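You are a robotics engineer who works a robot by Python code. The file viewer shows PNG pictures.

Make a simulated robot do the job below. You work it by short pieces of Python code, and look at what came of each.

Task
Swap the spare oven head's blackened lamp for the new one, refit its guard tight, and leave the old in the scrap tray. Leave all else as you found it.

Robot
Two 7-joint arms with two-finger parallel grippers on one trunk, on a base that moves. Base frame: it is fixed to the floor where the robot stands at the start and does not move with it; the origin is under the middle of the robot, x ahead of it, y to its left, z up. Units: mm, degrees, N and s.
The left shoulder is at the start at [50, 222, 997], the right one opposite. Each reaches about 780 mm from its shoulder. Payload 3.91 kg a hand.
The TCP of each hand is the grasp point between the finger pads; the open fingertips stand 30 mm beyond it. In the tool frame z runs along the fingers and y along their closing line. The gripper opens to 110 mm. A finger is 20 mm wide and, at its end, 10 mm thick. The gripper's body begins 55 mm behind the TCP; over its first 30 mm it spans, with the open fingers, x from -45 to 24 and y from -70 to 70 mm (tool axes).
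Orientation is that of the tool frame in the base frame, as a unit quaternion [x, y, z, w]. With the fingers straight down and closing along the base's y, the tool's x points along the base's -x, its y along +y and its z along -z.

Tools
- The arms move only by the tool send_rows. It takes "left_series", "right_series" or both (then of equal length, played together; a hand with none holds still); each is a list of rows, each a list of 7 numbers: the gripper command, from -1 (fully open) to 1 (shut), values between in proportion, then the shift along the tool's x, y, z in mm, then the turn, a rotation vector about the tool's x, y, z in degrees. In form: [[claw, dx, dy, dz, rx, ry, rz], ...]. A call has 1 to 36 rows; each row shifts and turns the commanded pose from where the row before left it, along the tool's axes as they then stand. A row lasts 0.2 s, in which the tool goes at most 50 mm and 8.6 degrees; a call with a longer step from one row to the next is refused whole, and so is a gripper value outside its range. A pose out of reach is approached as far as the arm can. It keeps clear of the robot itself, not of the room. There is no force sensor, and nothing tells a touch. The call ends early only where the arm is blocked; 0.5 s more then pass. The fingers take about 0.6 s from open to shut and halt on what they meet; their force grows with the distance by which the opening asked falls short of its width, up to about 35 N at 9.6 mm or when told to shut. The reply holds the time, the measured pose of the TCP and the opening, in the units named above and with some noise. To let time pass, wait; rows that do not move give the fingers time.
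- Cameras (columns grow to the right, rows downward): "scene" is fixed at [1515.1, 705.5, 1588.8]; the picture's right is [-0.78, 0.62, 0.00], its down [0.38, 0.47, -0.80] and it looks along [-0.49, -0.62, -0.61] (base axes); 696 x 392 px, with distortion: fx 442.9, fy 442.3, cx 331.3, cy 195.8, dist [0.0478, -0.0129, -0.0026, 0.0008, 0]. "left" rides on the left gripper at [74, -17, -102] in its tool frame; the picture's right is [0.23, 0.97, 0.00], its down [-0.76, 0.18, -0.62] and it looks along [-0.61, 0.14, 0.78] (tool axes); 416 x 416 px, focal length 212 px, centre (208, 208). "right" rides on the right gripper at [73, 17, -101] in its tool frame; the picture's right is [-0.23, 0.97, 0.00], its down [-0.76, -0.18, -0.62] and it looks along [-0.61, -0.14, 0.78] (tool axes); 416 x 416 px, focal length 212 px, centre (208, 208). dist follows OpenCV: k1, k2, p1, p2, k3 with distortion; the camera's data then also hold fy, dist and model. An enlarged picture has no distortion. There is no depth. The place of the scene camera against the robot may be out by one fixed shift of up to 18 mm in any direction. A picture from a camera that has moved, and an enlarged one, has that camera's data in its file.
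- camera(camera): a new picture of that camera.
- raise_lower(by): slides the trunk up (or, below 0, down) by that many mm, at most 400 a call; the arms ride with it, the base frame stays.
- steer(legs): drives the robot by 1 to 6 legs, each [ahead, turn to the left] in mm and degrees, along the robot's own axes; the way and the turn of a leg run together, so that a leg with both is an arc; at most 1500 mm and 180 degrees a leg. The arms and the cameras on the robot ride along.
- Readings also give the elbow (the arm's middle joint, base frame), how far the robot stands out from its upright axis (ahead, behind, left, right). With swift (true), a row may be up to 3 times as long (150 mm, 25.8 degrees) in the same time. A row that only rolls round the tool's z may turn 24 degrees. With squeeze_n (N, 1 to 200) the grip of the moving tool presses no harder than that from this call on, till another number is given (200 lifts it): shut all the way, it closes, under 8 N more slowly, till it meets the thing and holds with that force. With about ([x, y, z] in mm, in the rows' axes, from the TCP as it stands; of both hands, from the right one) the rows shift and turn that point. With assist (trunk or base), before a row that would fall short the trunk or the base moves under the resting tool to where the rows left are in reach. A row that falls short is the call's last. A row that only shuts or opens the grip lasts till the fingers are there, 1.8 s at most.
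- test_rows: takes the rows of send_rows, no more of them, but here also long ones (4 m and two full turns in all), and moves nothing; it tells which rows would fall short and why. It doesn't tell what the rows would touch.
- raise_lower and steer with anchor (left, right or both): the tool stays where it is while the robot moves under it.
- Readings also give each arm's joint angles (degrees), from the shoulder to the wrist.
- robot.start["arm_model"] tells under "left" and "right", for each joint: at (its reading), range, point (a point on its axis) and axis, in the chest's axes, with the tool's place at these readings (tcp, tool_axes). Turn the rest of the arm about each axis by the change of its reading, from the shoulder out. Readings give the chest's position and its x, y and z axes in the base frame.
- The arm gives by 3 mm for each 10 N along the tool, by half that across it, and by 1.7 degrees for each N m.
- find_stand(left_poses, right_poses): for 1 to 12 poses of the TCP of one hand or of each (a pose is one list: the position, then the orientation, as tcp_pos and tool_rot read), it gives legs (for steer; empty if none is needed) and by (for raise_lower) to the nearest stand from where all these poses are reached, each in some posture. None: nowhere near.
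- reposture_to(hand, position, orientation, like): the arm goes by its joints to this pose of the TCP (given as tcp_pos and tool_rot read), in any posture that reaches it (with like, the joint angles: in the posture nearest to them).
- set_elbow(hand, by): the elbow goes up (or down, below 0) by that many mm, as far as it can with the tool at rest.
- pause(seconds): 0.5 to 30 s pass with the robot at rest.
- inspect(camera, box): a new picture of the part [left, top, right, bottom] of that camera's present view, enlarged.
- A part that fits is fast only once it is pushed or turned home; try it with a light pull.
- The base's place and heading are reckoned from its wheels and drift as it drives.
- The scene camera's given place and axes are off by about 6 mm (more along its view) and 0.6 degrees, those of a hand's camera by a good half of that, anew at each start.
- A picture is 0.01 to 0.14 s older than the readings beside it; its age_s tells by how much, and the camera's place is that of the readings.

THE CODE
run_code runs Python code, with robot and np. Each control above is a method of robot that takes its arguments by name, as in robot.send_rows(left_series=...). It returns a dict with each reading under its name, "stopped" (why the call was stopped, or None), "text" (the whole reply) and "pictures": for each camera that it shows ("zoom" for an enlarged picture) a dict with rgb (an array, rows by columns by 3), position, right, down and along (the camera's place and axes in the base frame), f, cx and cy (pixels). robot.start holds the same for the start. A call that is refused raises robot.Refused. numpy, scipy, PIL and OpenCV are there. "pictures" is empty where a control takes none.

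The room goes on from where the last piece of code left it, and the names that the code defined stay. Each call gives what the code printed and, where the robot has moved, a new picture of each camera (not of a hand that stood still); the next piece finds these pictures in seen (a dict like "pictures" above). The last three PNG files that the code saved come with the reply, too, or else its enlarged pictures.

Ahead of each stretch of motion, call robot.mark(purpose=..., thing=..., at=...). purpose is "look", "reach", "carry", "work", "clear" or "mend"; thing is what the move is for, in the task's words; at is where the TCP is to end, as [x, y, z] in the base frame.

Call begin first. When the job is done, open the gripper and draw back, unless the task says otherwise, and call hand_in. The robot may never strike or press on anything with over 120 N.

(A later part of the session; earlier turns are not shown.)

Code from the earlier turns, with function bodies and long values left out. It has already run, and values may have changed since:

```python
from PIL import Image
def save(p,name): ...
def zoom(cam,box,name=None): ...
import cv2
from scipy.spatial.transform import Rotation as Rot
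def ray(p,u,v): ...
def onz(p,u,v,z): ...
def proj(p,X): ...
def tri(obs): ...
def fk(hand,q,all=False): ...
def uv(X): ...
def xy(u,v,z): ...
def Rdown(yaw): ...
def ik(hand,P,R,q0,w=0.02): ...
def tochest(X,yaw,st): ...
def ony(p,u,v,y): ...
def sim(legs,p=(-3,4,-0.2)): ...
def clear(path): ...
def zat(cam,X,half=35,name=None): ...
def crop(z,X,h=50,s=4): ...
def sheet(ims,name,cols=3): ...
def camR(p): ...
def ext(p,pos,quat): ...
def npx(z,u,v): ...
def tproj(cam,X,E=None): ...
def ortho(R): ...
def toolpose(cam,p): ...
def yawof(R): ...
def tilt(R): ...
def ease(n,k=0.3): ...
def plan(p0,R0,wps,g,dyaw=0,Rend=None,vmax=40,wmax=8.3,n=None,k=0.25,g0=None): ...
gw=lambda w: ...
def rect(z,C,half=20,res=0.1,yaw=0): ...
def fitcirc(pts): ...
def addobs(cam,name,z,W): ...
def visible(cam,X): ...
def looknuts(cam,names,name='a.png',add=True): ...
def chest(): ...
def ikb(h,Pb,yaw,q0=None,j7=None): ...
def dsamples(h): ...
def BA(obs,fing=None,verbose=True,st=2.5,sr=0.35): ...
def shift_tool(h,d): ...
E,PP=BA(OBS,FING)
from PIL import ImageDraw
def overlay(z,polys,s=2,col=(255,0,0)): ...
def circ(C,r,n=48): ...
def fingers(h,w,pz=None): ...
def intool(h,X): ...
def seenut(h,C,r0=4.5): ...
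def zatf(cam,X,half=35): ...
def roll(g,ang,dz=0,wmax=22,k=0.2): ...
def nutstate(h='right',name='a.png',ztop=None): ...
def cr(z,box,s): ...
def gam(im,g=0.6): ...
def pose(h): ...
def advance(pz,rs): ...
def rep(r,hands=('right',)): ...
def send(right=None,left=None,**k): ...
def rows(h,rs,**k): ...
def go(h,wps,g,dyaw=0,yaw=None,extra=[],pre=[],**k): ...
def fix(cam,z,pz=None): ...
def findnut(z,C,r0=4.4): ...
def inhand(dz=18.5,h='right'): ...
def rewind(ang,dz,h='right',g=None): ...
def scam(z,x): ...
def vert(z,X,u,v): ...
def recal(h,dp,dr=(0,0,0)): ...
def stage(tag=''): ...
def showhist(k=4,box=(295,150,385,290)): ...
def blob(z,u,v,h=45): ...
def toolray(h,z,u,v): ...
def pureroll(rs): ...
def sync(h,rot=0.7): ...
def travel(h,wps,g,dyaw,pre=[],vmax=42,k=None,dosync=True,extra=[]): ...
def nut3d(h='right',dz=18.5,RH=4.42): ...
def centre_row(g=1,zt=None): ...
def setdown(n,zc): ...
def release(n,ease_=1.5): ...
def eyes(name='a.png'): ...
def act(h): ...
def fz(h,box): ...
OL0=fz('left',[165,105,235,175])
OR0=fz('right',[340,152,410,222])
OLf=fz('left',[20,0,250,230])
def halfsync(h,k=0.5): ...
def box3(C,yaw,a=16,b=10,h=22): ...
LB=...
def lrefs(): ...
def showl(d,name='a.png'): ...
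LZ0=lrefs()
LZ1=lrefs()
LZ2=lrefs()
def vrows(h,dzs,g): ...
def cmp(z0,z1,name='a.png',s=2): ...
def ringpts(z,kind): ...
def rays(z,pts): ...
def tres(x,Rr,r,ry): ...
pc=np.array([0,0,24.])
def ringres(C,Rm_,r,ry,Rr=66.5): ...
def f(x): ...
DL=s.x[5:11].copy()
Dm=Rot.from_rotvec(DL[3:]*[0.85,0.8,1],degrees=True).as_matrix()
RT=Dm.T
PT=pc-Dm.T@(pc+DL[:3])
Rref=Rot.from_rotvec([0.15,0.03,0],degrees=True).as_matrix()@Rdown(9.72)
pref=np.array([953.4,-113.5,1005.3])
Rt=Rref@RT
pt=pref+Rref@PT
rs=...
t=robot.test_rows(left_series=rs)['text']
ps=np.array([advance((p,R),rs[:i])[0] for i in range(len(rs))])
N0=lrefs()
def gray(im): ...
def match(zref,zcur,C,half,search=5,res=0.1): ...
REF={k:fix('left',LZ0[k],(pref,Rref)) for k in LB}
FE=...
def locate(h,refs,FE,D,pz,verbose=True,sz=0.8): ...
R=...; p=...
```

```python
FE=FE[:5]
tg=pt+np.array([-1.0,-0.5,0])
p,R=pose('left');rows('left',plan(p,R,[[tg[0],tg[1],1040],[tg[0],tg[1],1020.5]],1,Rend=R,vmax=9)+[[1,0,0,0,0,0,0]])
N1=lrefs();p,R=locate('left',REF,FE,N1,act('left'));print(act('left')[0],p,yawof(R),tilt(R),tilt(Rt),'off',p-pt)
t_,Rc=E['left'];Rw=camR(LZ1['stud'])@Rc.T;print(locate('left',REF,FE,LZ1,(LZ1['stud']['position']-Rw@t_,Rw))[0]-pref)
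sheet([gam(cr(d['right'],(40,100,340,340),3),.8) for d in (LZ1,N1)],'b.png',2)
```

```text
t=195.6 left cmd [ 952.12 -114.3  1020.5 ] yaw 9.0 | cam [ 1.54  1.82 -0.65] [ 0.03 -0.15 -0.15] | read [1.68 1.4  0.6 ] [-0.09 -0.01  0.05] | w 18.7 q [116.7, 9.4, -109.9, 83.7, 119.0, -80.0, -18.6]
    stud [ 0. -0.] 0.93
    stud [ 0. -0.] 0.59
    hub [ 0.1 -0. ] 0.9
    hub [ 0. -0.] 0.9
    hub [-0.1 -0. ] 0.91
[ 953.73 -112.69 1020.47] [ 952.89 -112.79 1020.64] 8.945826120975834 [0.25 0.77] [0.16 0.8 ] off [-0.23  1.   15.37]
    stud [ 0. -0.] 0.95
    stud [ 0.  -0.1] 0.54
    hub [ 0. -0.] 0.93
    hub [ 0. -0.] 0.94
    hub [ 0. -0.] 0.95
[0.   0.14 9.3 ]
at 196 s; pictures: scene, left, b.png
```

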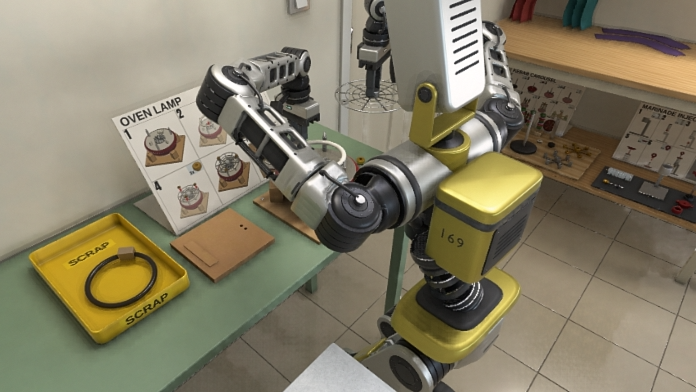

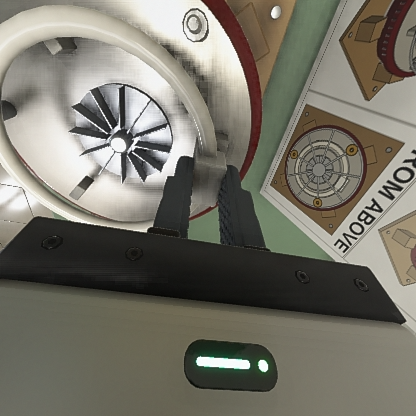

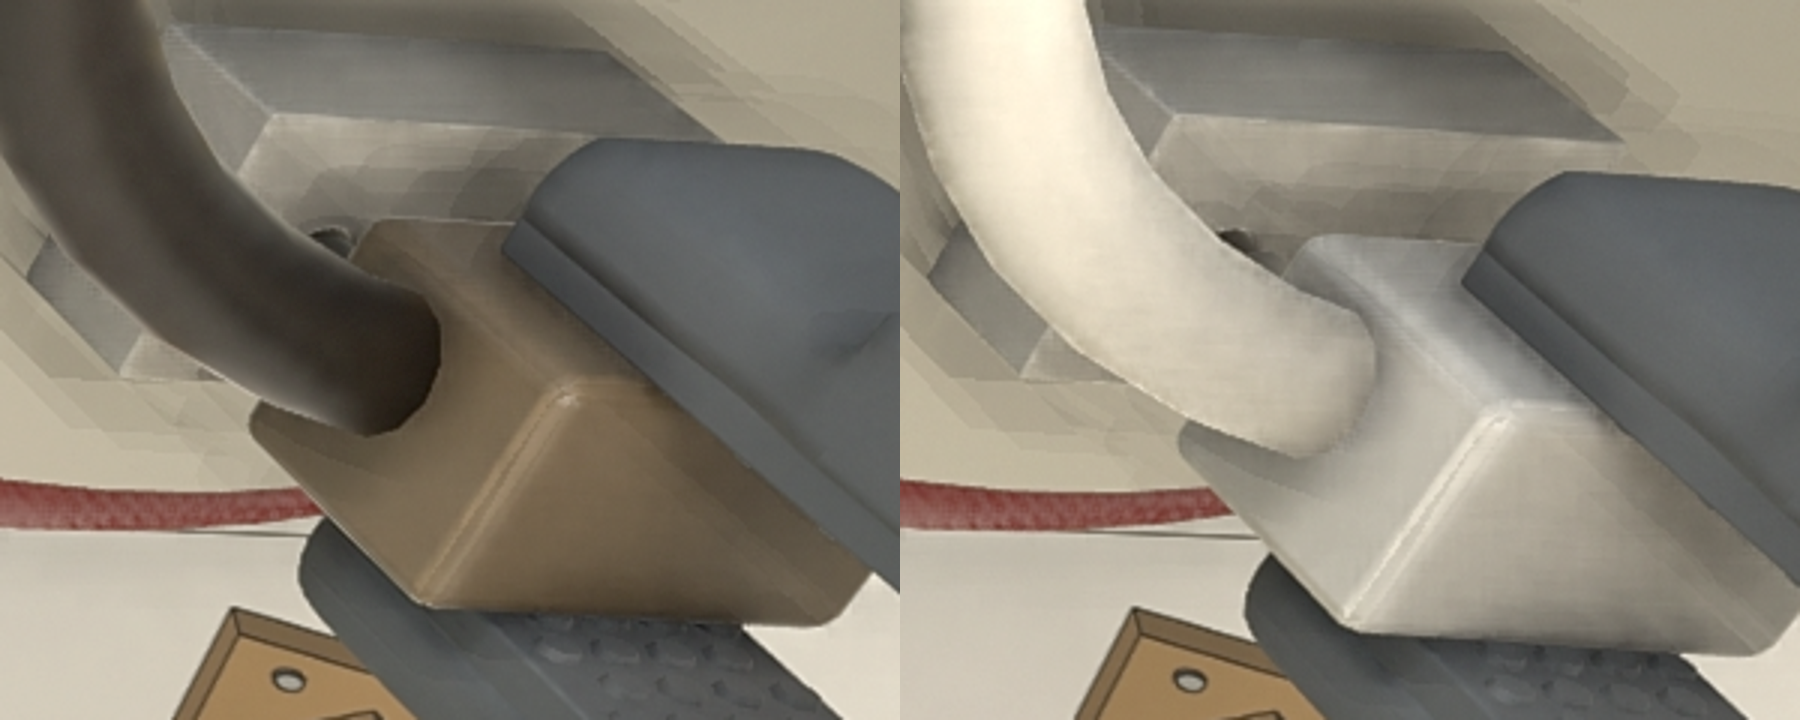

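```python
def brow(h,d,g,dyaw=0):
    p,R=pose(h);return [g,*(R.T@np.array(d,float)),0,0,-dyaw]
rows('left',[brow('left',[0.15,-1.0,-1.0],1),brow('left',[0,0,-1.0],1)])
N2=lrefs();p,R=locate('left',REF,FE,N2,act('left'),False);print(p,yawof(R),'off',p-pt)
```

```text
t=196.2 left cmd [ 952.27 -115.3  1018.5 ] yaw 9.0 | cam [0.67 1.94 0.97] [ 0.03 -0.21 -0.  ] | read [-0.27  1.4   0.8 ] [-0.09 -0.01  0.05] | w 18.7 q [116.6, 9.3, -110.0, 83.5, 118.9, -79.9, -18.6]
[ 952.65 -113.57 1019.61] 8.97121638682066 off [-0.47  0.23 14.35]
at 196 s; pictures: scene, 518_zoom.png, 519_zoom.png, 520_zoom.png
```

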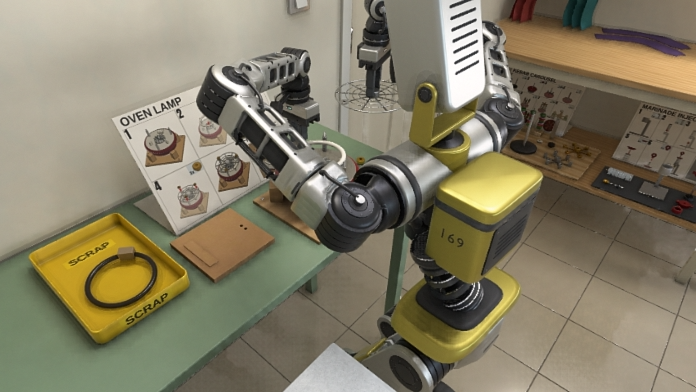

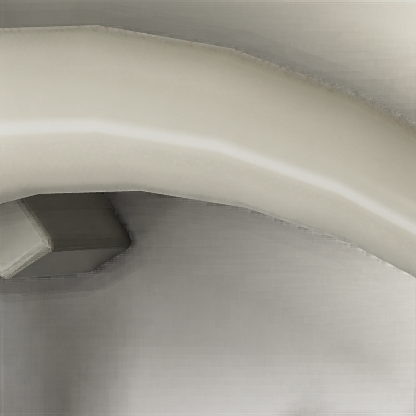

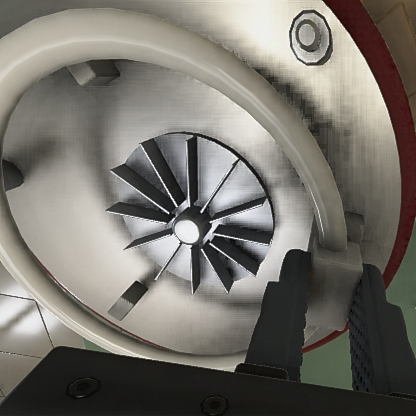

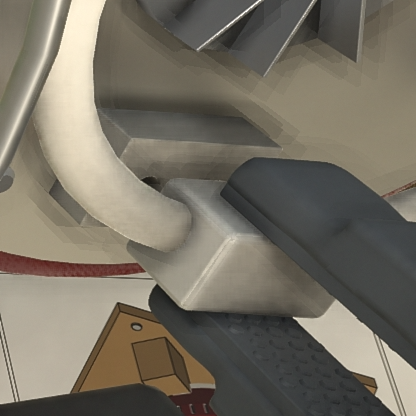

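```python
robot.mark(purpose='work',thing='new lamp: plug into the socket',at=[pt[0],pt[1],1005])
rows('left',[brow('left',[0.35,-0.15,-1.5],1)]+[brow('left',[0,0,-1.8],1)]*3)
N3=lrefs();p,R=locate('left',REF,FE,N3,act('left'),False);print(p,yawof(R),'off',p-pt)
sheet([gam(cr(d['right'],(40,100,340,340),2),.8) for d in (LZ0,LZ1,N3)],'a.png',3)
```

```text
t=197.3 left cmd [ 952.62 -115.45 1011.6 ] yaw 9.0 | cam [0.39 1.73 1.37] [ 0.16 -0.16 -0.08] | read [0.58 2.45 1.8 ] [-0.09 -0.01  0.05] | w 18.7 q [115.9, 9.4, -110.3, 83.9, 118.3, -79.2, -18.4]
[ 953.24 -113.66 1012.55] 8.998450344579728 off [0.12 0.14 7.28]
at 197 s; pictures: scene, left, a.png
```

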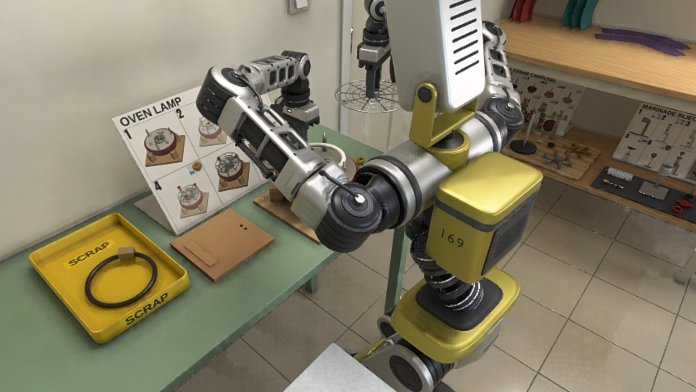

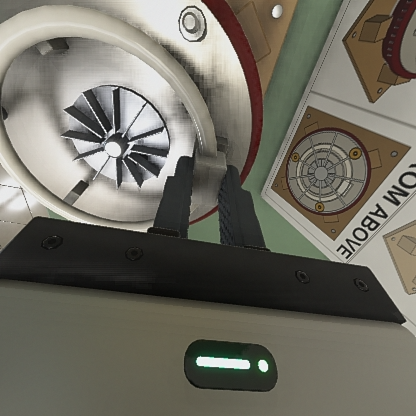

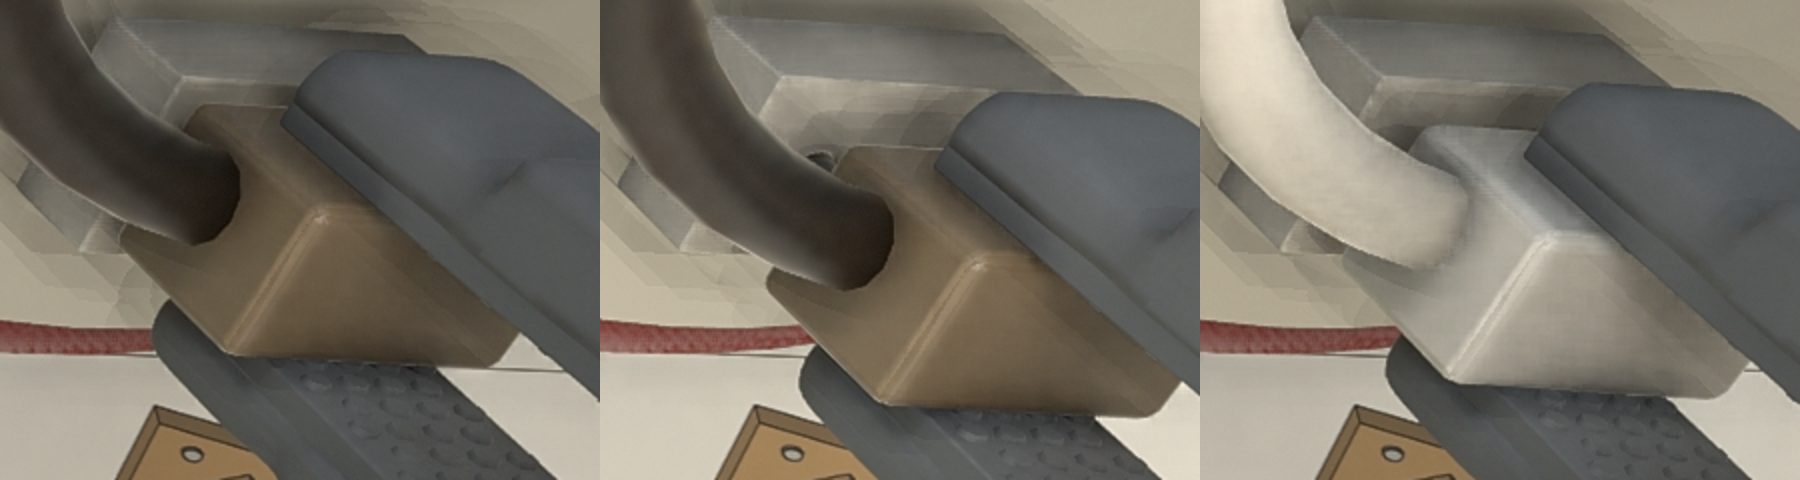

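```python
rows('left',[brow('left',[0,0,-1.9],1)]*7)
N4=lrefs();p,R=locate('left',REF,FE,N4,act('left'),False);print(p,yawof(R),'off',p-pt)
sheet([gam(cr(d['right'],(40,100,340,340),3),.8) for d in (LZ0,N4)],'a.png',2);cmp(N3['plug'],N4['plug'],'b.png',1)
```

```text
t=198.9 left cmd [ 952.62 -115.45  998.3 ] yaw 9.0 | cam [1.07 2.71 9.2 ] [-0.64  0.12  0.07] | read [ 0.58  1.75 10.2 ] [-0.57  0.18  0.05] | w 18.7 q [115.9, 9.5, -111.4, 84.9, 117.9, -77.3, -18.0]
[ 953.93 -113.42 1006.84] 9.078190946986956 off [0.81 0.37 1.57]
at 199 s; pictures: scene, left, a.png, b.png
```

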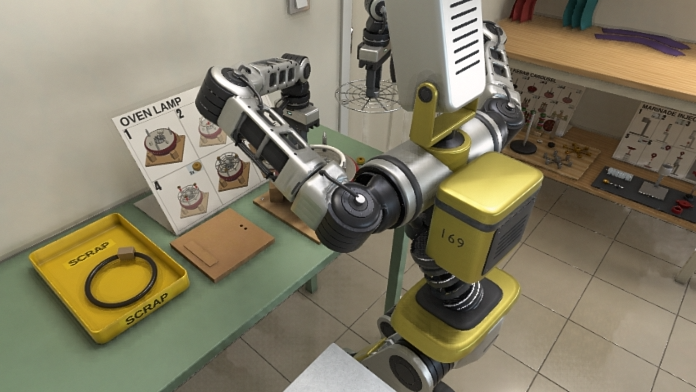

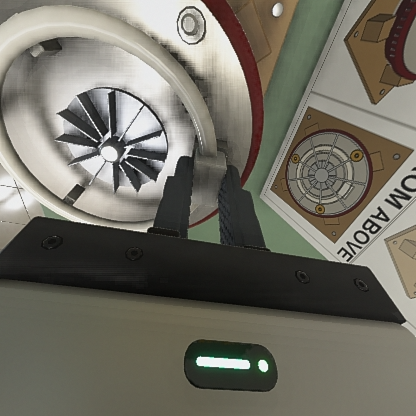

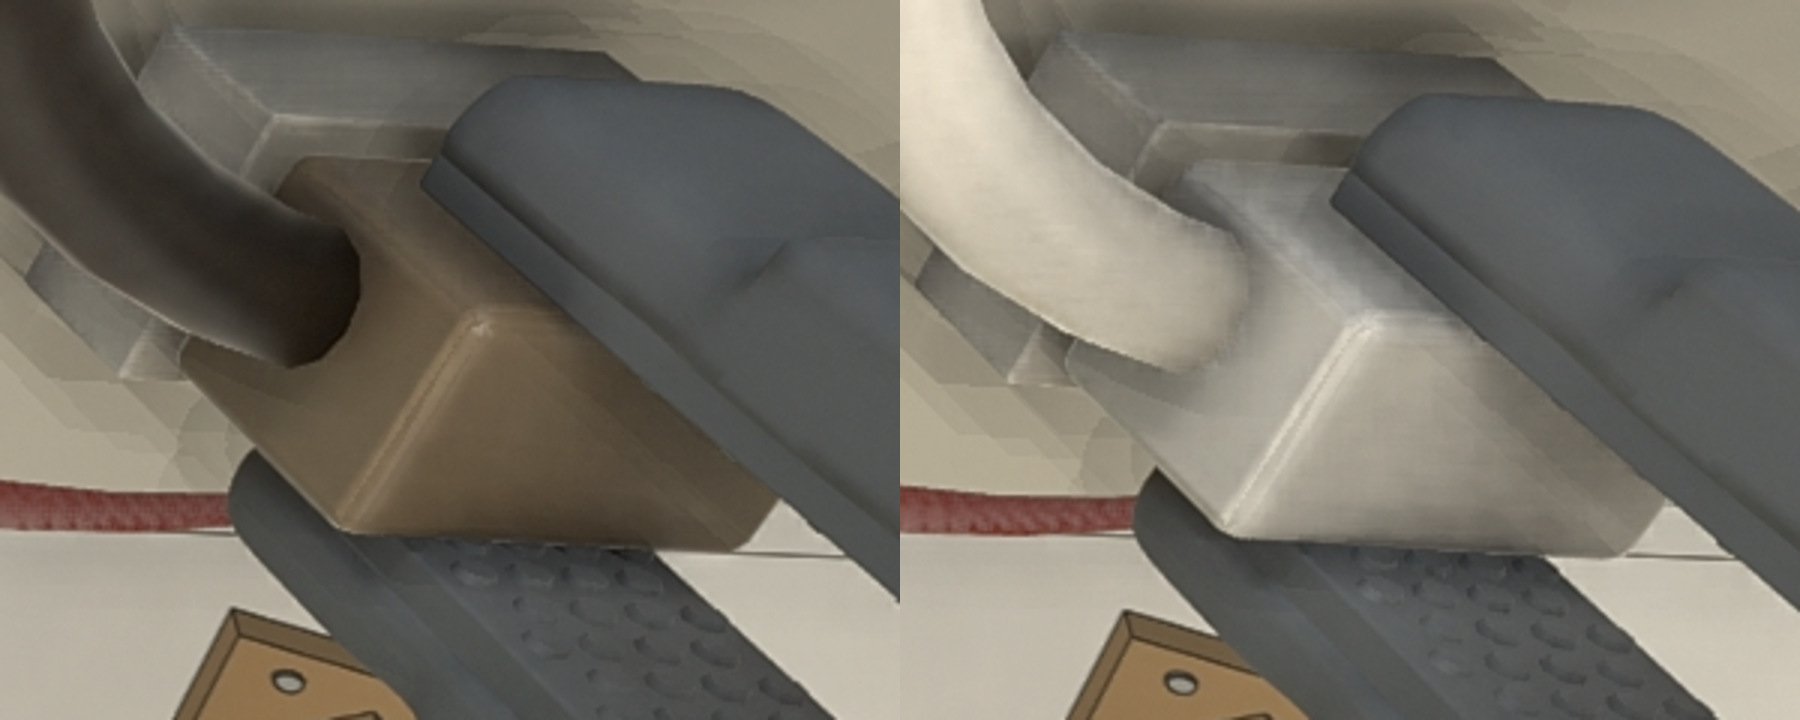

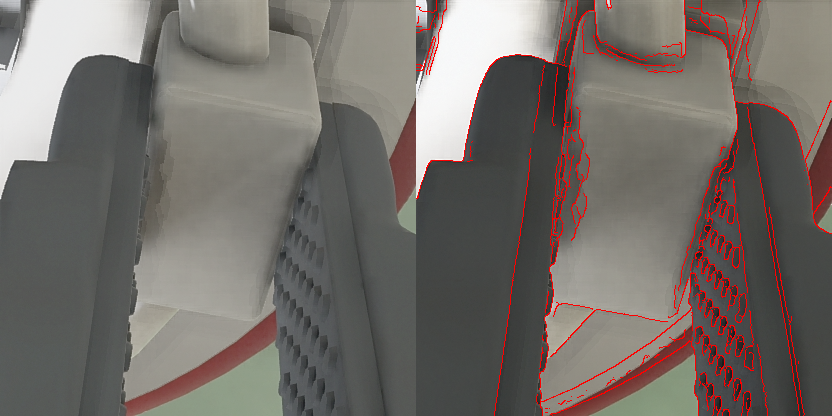

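```python
rows('left',[brow('left',[0,0,d],1) for d in (3,3,2.5,1.5,1.4)]+[[1,0,0,0,0,0,0]])
N5=lrefs();p,R=locate('left',REF,FE,N5,act('left'),False);print(p,yawof(R),'off',p-pt)
sheet([gam(cr(d['right'],(40,100,340,340),3),.8) for d in (N4,N5)],'a.png',2)
```

```text
t=200.2 left cmd [ 952.62 -115.45 1009.7 ] yaw 9.0 | cam [ 0.71  2.8  -2.12] [-0.42  0.02 -0.01] | read [ 0.48  1.75 -1.2 ] [-0.45  0.19 -0.07] | w 18.7 q [115.9, 9.7, -111.2, 85.0, 117.9, -77.6, -17.9]
[ 953.91 -113.45 1006.83] 9.011141199398454 off [0.8  0.35 1.57]
at 200 s; pictures: scene, a.png
```

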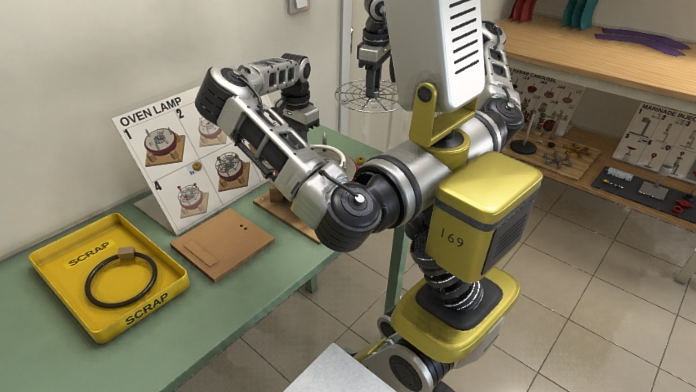

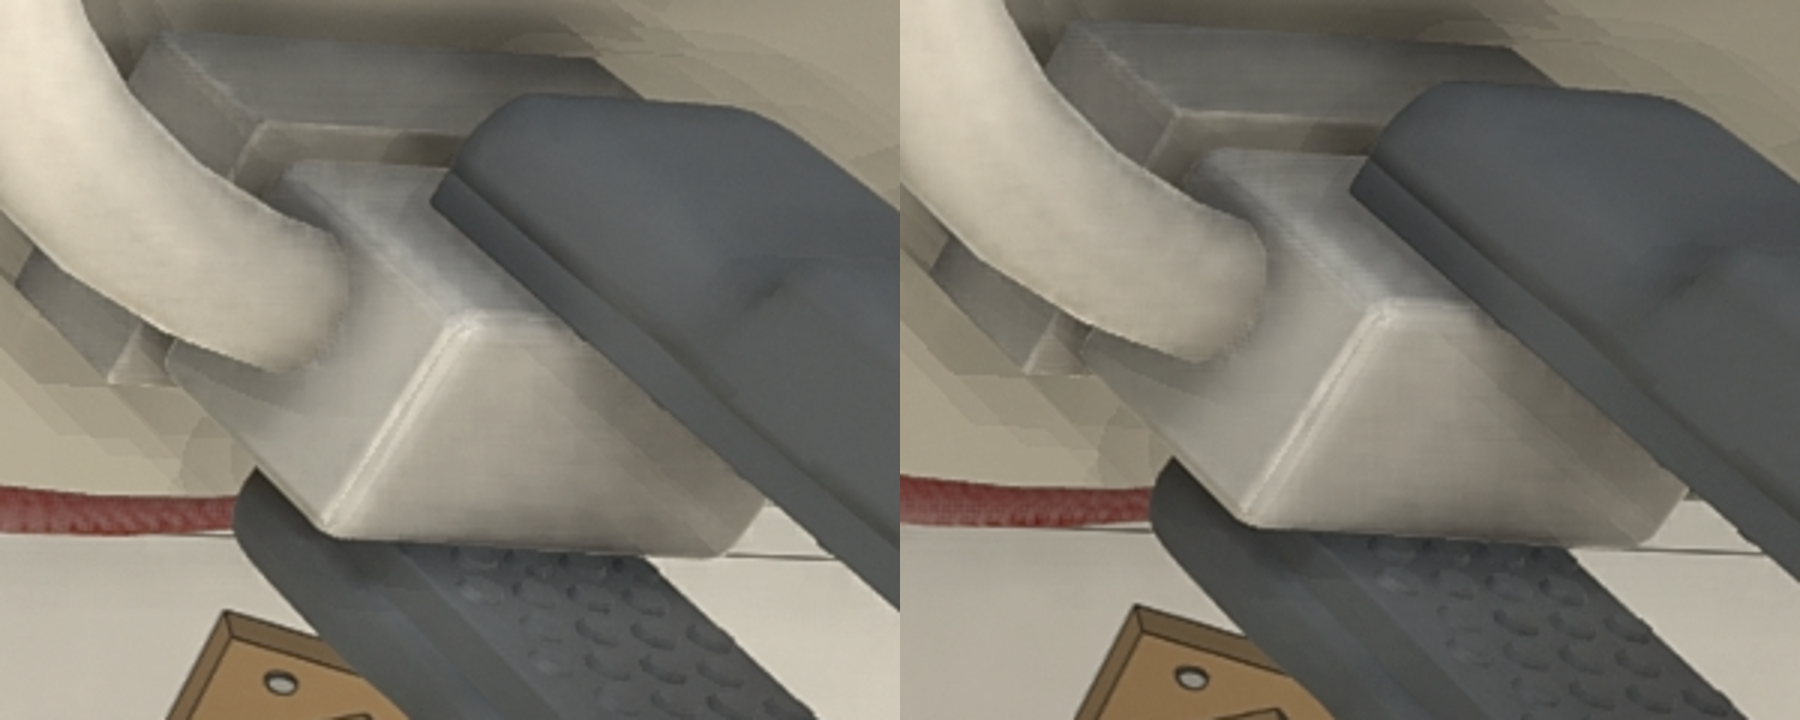

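```python
robot.mark(purpose='clear',thing='new lamp',at=[1240,-41,1100])
G3=gw(36)
rows('left',[brow('left',[0,0,-3.5],1),[G3,0,0,0,0,0,0]]+[brow('left',[0,0,d],G3) for d in (5,14,22,22)])
z=fz('left',[20,0,250,230]);z1=fz('left',[165,105,235,175]);z2=fz('right',[340,152,410,222])
sheet([Image.fromarray(x['rgb']) for x in (OLf,OL0,OR0,z,z1,z2)],'a.png',3)
```

```text
t=202.6 left cmd [ 952.62 -115.45 1069.2 ] yaw 9.0 | cam [2.19 0.93 1.29] [-0.01 -0.14 -0.01] | read [0.48 1.45 2.2 ] [ 0.03 -0.11 -0.07] | w 35.8 q [120.5, 9.2, -107.0, 79.6, 122.3, -85.9, -20.8]
at 203 s; pictures: scene, left, a.png
```

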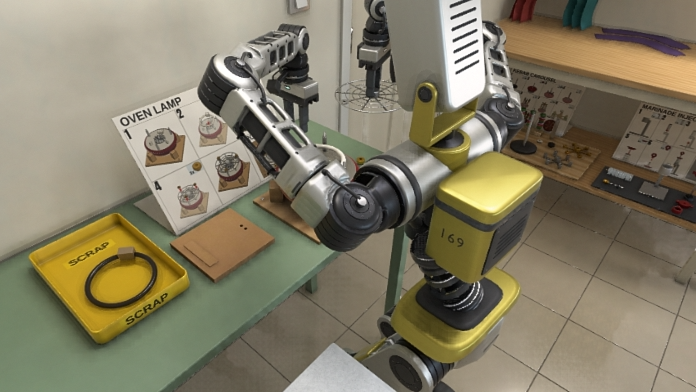

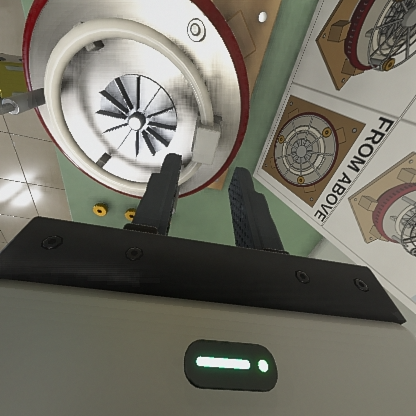

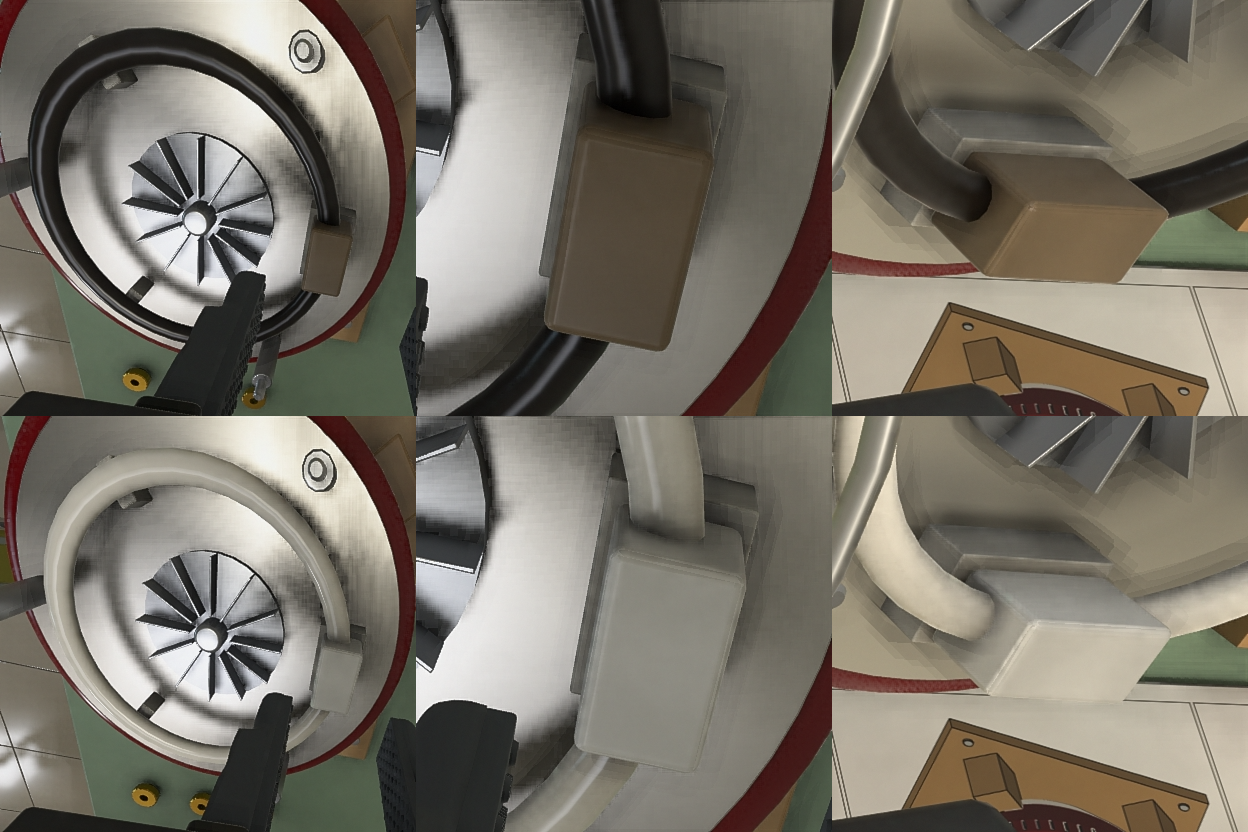

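```python
def reg(a,b,box):
    ga,gb=gray(a['rgb']),gray(b['rgb']);t=cv2.resize(ga[box[1]:box[3],box[0]:box[2]],None,fx=4,fy=4,interpolation=cv2.INTER_CUBIC)
    s=cv2.resize(gb[box[1]-10:box[3]+10,box[0]-10:box[2]+10],None,fx=4,fy=4,interpolation=cv2.INTER_CUBIC)
    m=cv2.matchTemplate(s,t,cv2.TM_CCOEFF_NORMED);i,j=np.unravel_index(np.argmax(m),m.shape);return np.array([j/4-10,i/4-10]),m[i,j]
ims=[]
for nm,D in (('old free',OR0),('old held',LZ0['right']),('new pressed',N4['right']),('new free',z2)):
    d,q=reg(OR0,D,(150,12,380,80));print(nm,d,q)
    im=cv2.warpAffine(D['rgb'],np.array([[4,0,-4*(80+d[0])],[0,4,-4*(100+d[1])]],float),(1080,800),flags=cv2.INTER_CUBIC);im=gam(Image.fromarray(im),.8)
    dr=ImageDraw.Draw(im)
    for x in range(0,1080,100):dr.line([x,0,x,800],fill=(255,0,0))
    for y in range(0,800,100):dr.line([0,y,1080,y],fill=(255,0,0))
    ims.append(im)
sheet(ims,'a.png',2)
```

```text
old free [0. 0.] 0.9999466
old held [0.5  0.25] 0.9841282
new pressed [-4.25  3.  ] 0.97872216
new free [0.5  0.25] 0.99090993
at 203 s; pictures: none, as the robot has not moved
```

```python
sheet(ims,'cmp.png',2)
```

```text
at 203 s; pictures: none, as the robot has not moved
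```

View /workdir/runs/start0/cmp.png

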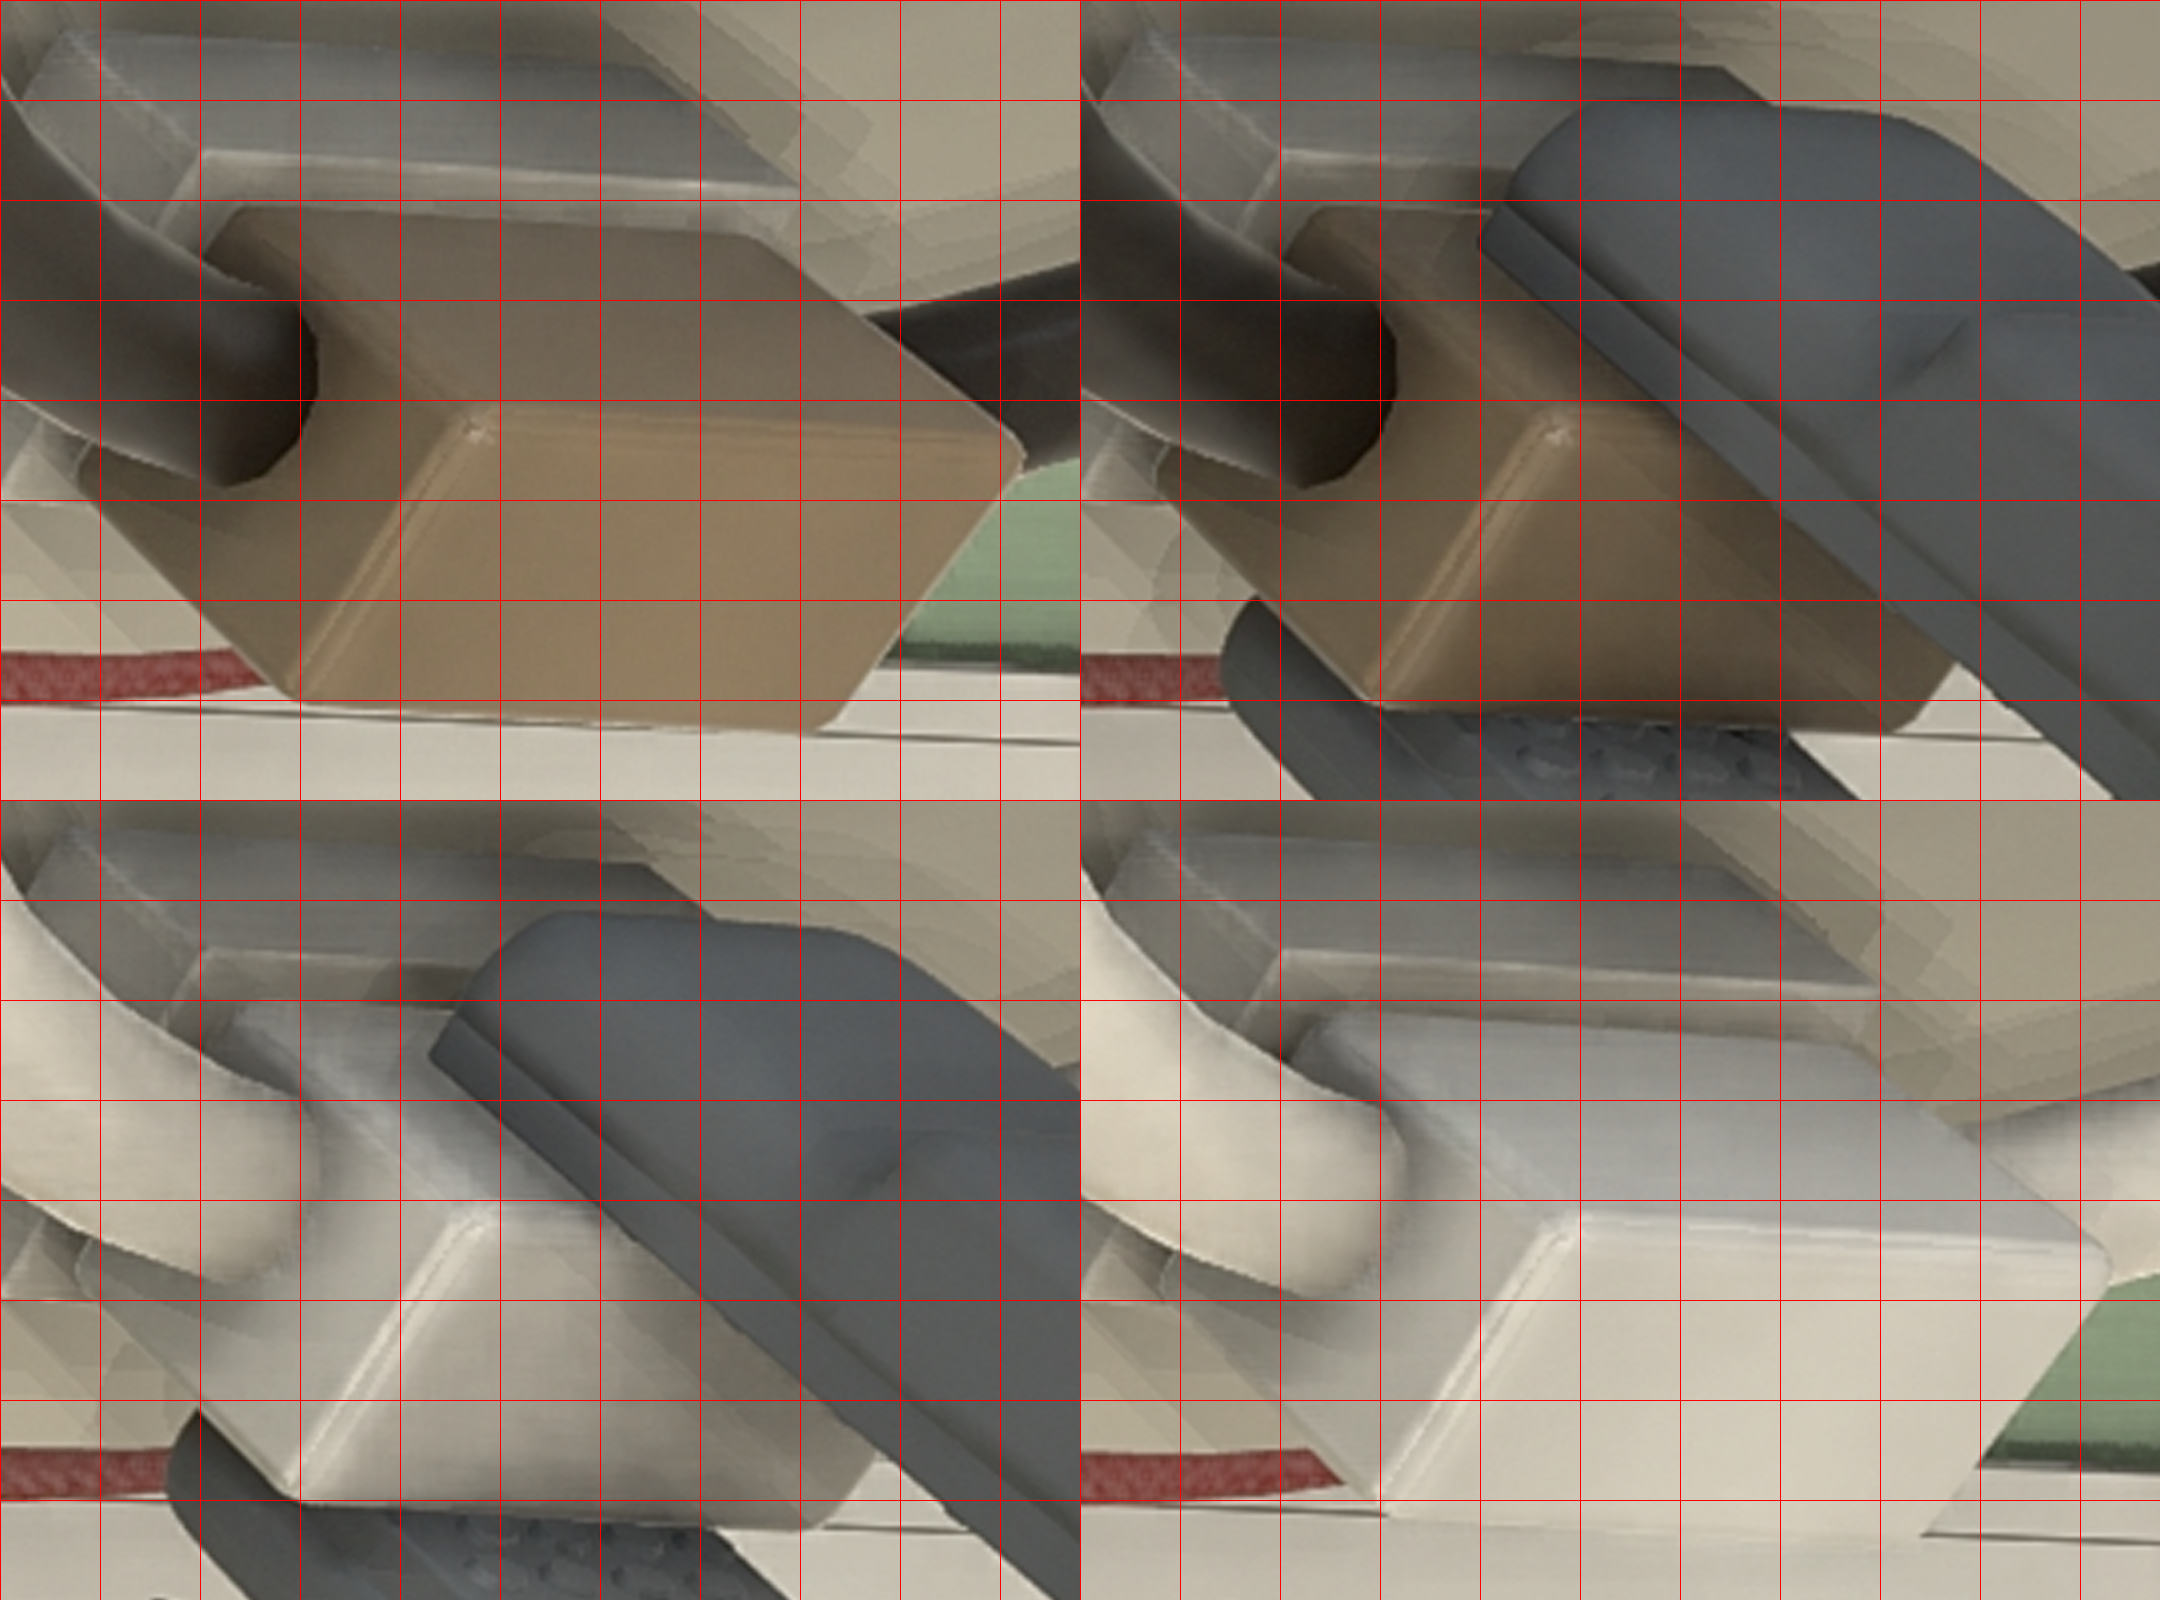

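```python
def cpose(h,z):
    t_,Rc=E[h];Rw=camR(z)@Rc.T;return z['position']-Rw@t_,Rw
ims=[]
for z_ in (OL0,z1):
    a,_=rect(z_,[952.6,-113.6,968.5],26,0.1,9.5);b,_=rect(z_,[952.6,-113.6,991.6],26,0.1,9.5)
    for im in (a,b):
        im=gam(Image.fromarray(im),.8);dr=ImageDraw.Draw(im)
        for x in range(10,520,50):dr.line([x,0,x,520],fill=(255,0,0));dr.line([0,x,520,x],fill=(255,0,0))
        ims.append(im)
sheet(ims,'a.png',2)
```

```text
at 203 s; pictures: a.png
```

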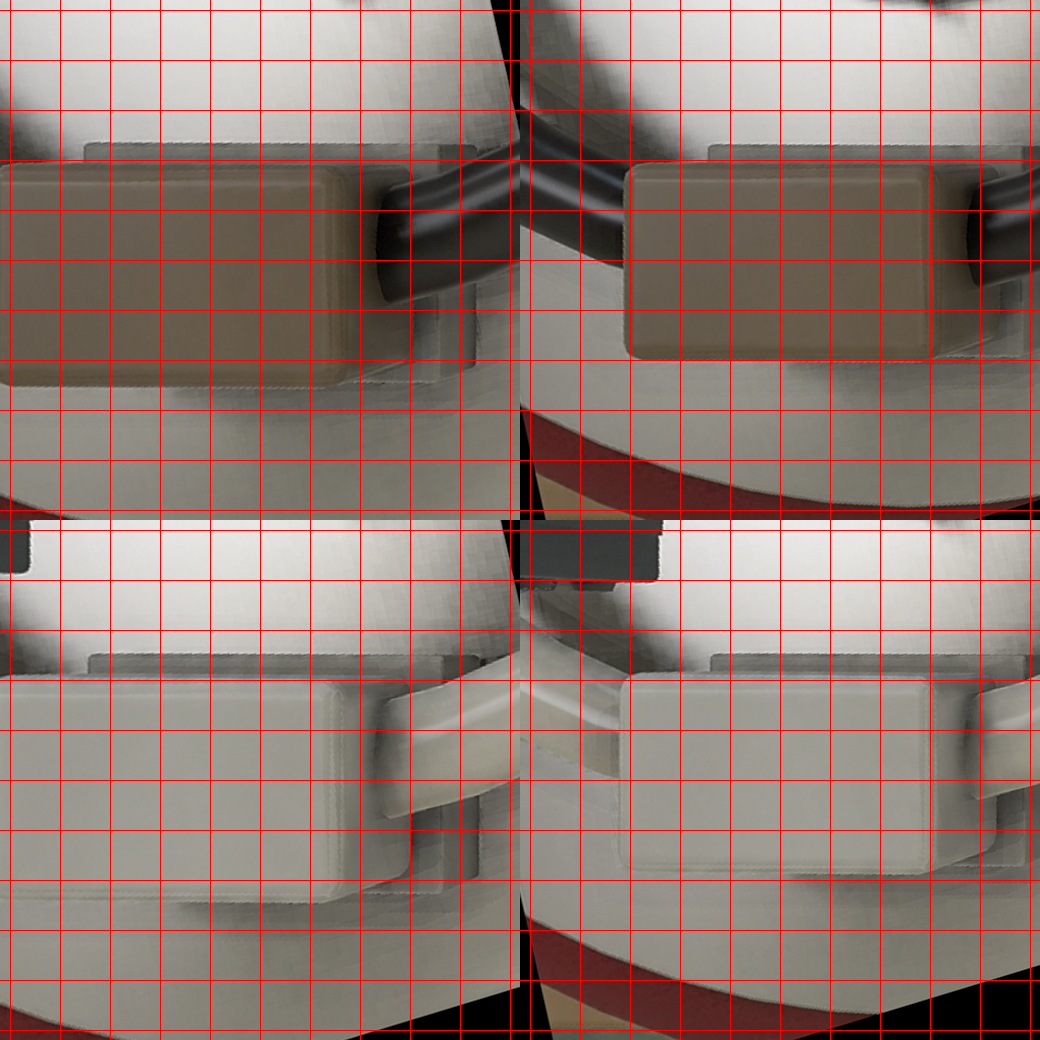

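```python
def plugshift(D,ref=N4['right'],box=(165,195,225,285)):
    d0,q0=reg(ref,D,(150,12,380,80));d1,q1=reg(ref,D,box);return d1-d0,q0,q1
print('pulled',plugshift(N5['right']),'free',plugshift(z2))
print('tube pulled',plugshift(N5['right'],box=(60,60,130,200)),'free',plugshift(z2,box=(60,60,130,200)))
zz=fz('right',[340,152,410,222]);print('now',plugshift(zz,z2))
```

```text
pulled (array([0., 1.]), np.float32(0.9822481), np.float32(0.9663644)) free (array([2.  , 3.75]), np.float32(0.98304987), np.float32(0.61181056))
tube pulled (array([-0.25,  0.75]), np.float32(0.9822481), np.float32(0.9774547)) free (array([0.5, 2. ]), np.float32(0.98304987), np.float32(0.9520937))
now (array([0., 0.]), np.float32(0.99933773), np.float32(0.99839705))
at 203 s; pictures: 558_zoom.png
```

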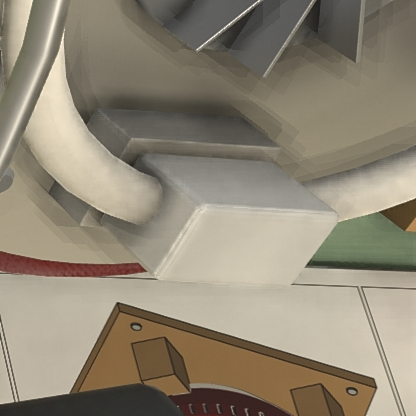

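```python
robot.mark(purpose='work',thing='new lamp: press the plug home',at=[952.8,-113.6,1021.6])
p,R=pose('left');Rp=Rdown(9.5);tg=np.array([952.8,-113.6,0])-[0.8,1.4,0]
rs=plan(p,R,[[tg[0],tg[1],1027]],1,Rend=Rp,vmax=12)+[[1,0,0,2.2,0,0,0]]*7+[[1,0,0,0,0,0,0]]
rows('left',rs);zp=fz('right',[340,152,410,222]);print(act('left')[0])
def regim(D,s=3):
    d,q=reg(OR0,D,(150,12,380,80));im=cv2.warpAffine(D['rgb'],np.array([[s,0,-s*(70+d[0])],[0,s,-s*(100+d[1])]],float),(s*200,s*200),flags=cv2.INTER_CUBIC);im=gam(Image.fromarray(im),.8)
    dr=ImageDraw.Draw(im)
    for x in range(0,s*200,s*20):dr.line([x,0,x,s*200],fill=(255,0,0));dr.line([0,x,s*200,x],fill=(255,0,0))
    return im
sheet([regim(D) for D in (OR0,z2,zp)],'a.png',3)
```

```text
t=205.3 left cmd [ 952.  -115.  1011.6] yaw 9.5 | cam [-0.25  1.21 12.52] [-0.58 -0.09 -0.06] | read [ 1.   2.  12.6] [-0.58  0.07  0.02] | w 0.1 q [117.2, 9.6, -110.0, 84.2, 118.3, -79.1, -17.6]
[ 952.38 -113.39 1024.16]
at 205 s; pictures: scene, left, a.png
```

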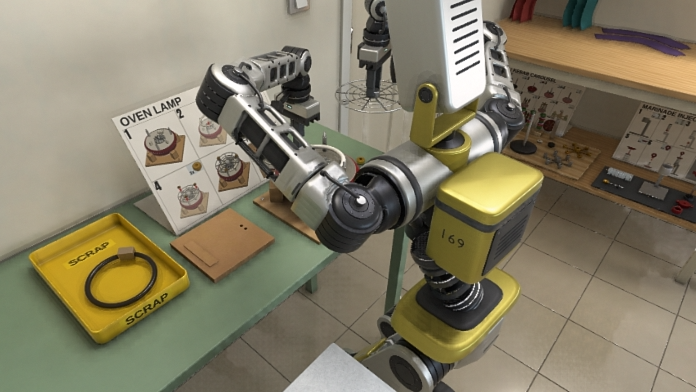

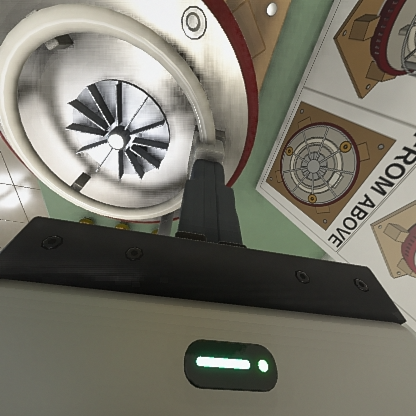

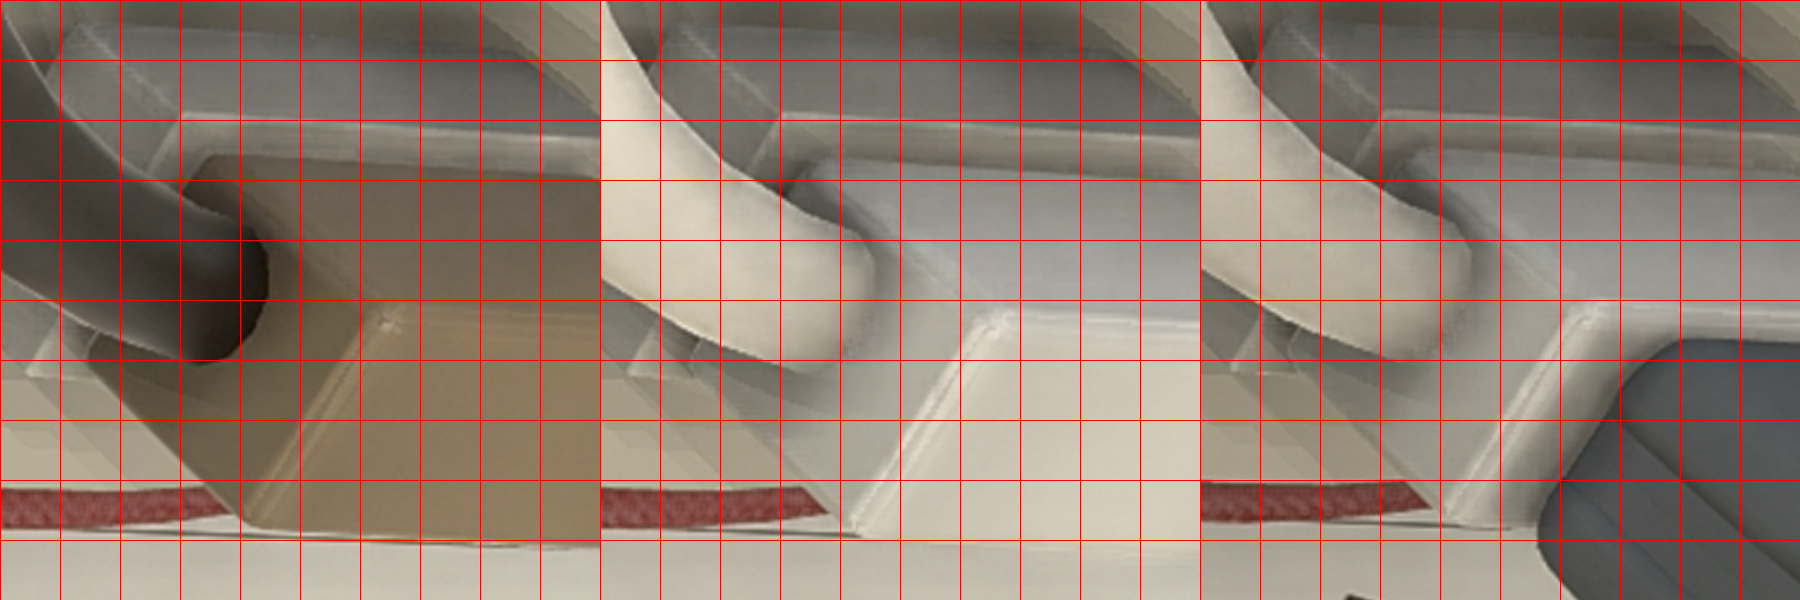

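```python
robot.mark(purpose='clear',thing='new lamp',at=[1240,-41,1100])
rows('left',[[1,0,0,-d,0,0,0] for d in (4,6,10,18,20)]);zq=fz('right',[340,152,410,222]);sheet([regim(D) for D in (OR0,z2,zq)],'a.png',3);print(plugshift(zq,z2))
```

```text
t=206.7 left cmd [ 952.  -115.  1069.6] yaw 9.5 | cam [ 0.51 -0.07 -0.95] [-0.1  -0.03 -0.11] | read [ 0.7 -0.5 -1.6] [ 0.  -0.  -0.1] | w 0.1 q [120.9, 9.4, -107.2, 80.5, 121.8, -84.9, -19.9]
(array([-1.5, -4. ]), np.float32(0.9909649), np.float32(0.7606551))
at 207 s; pictures: scene, left, a.png
```

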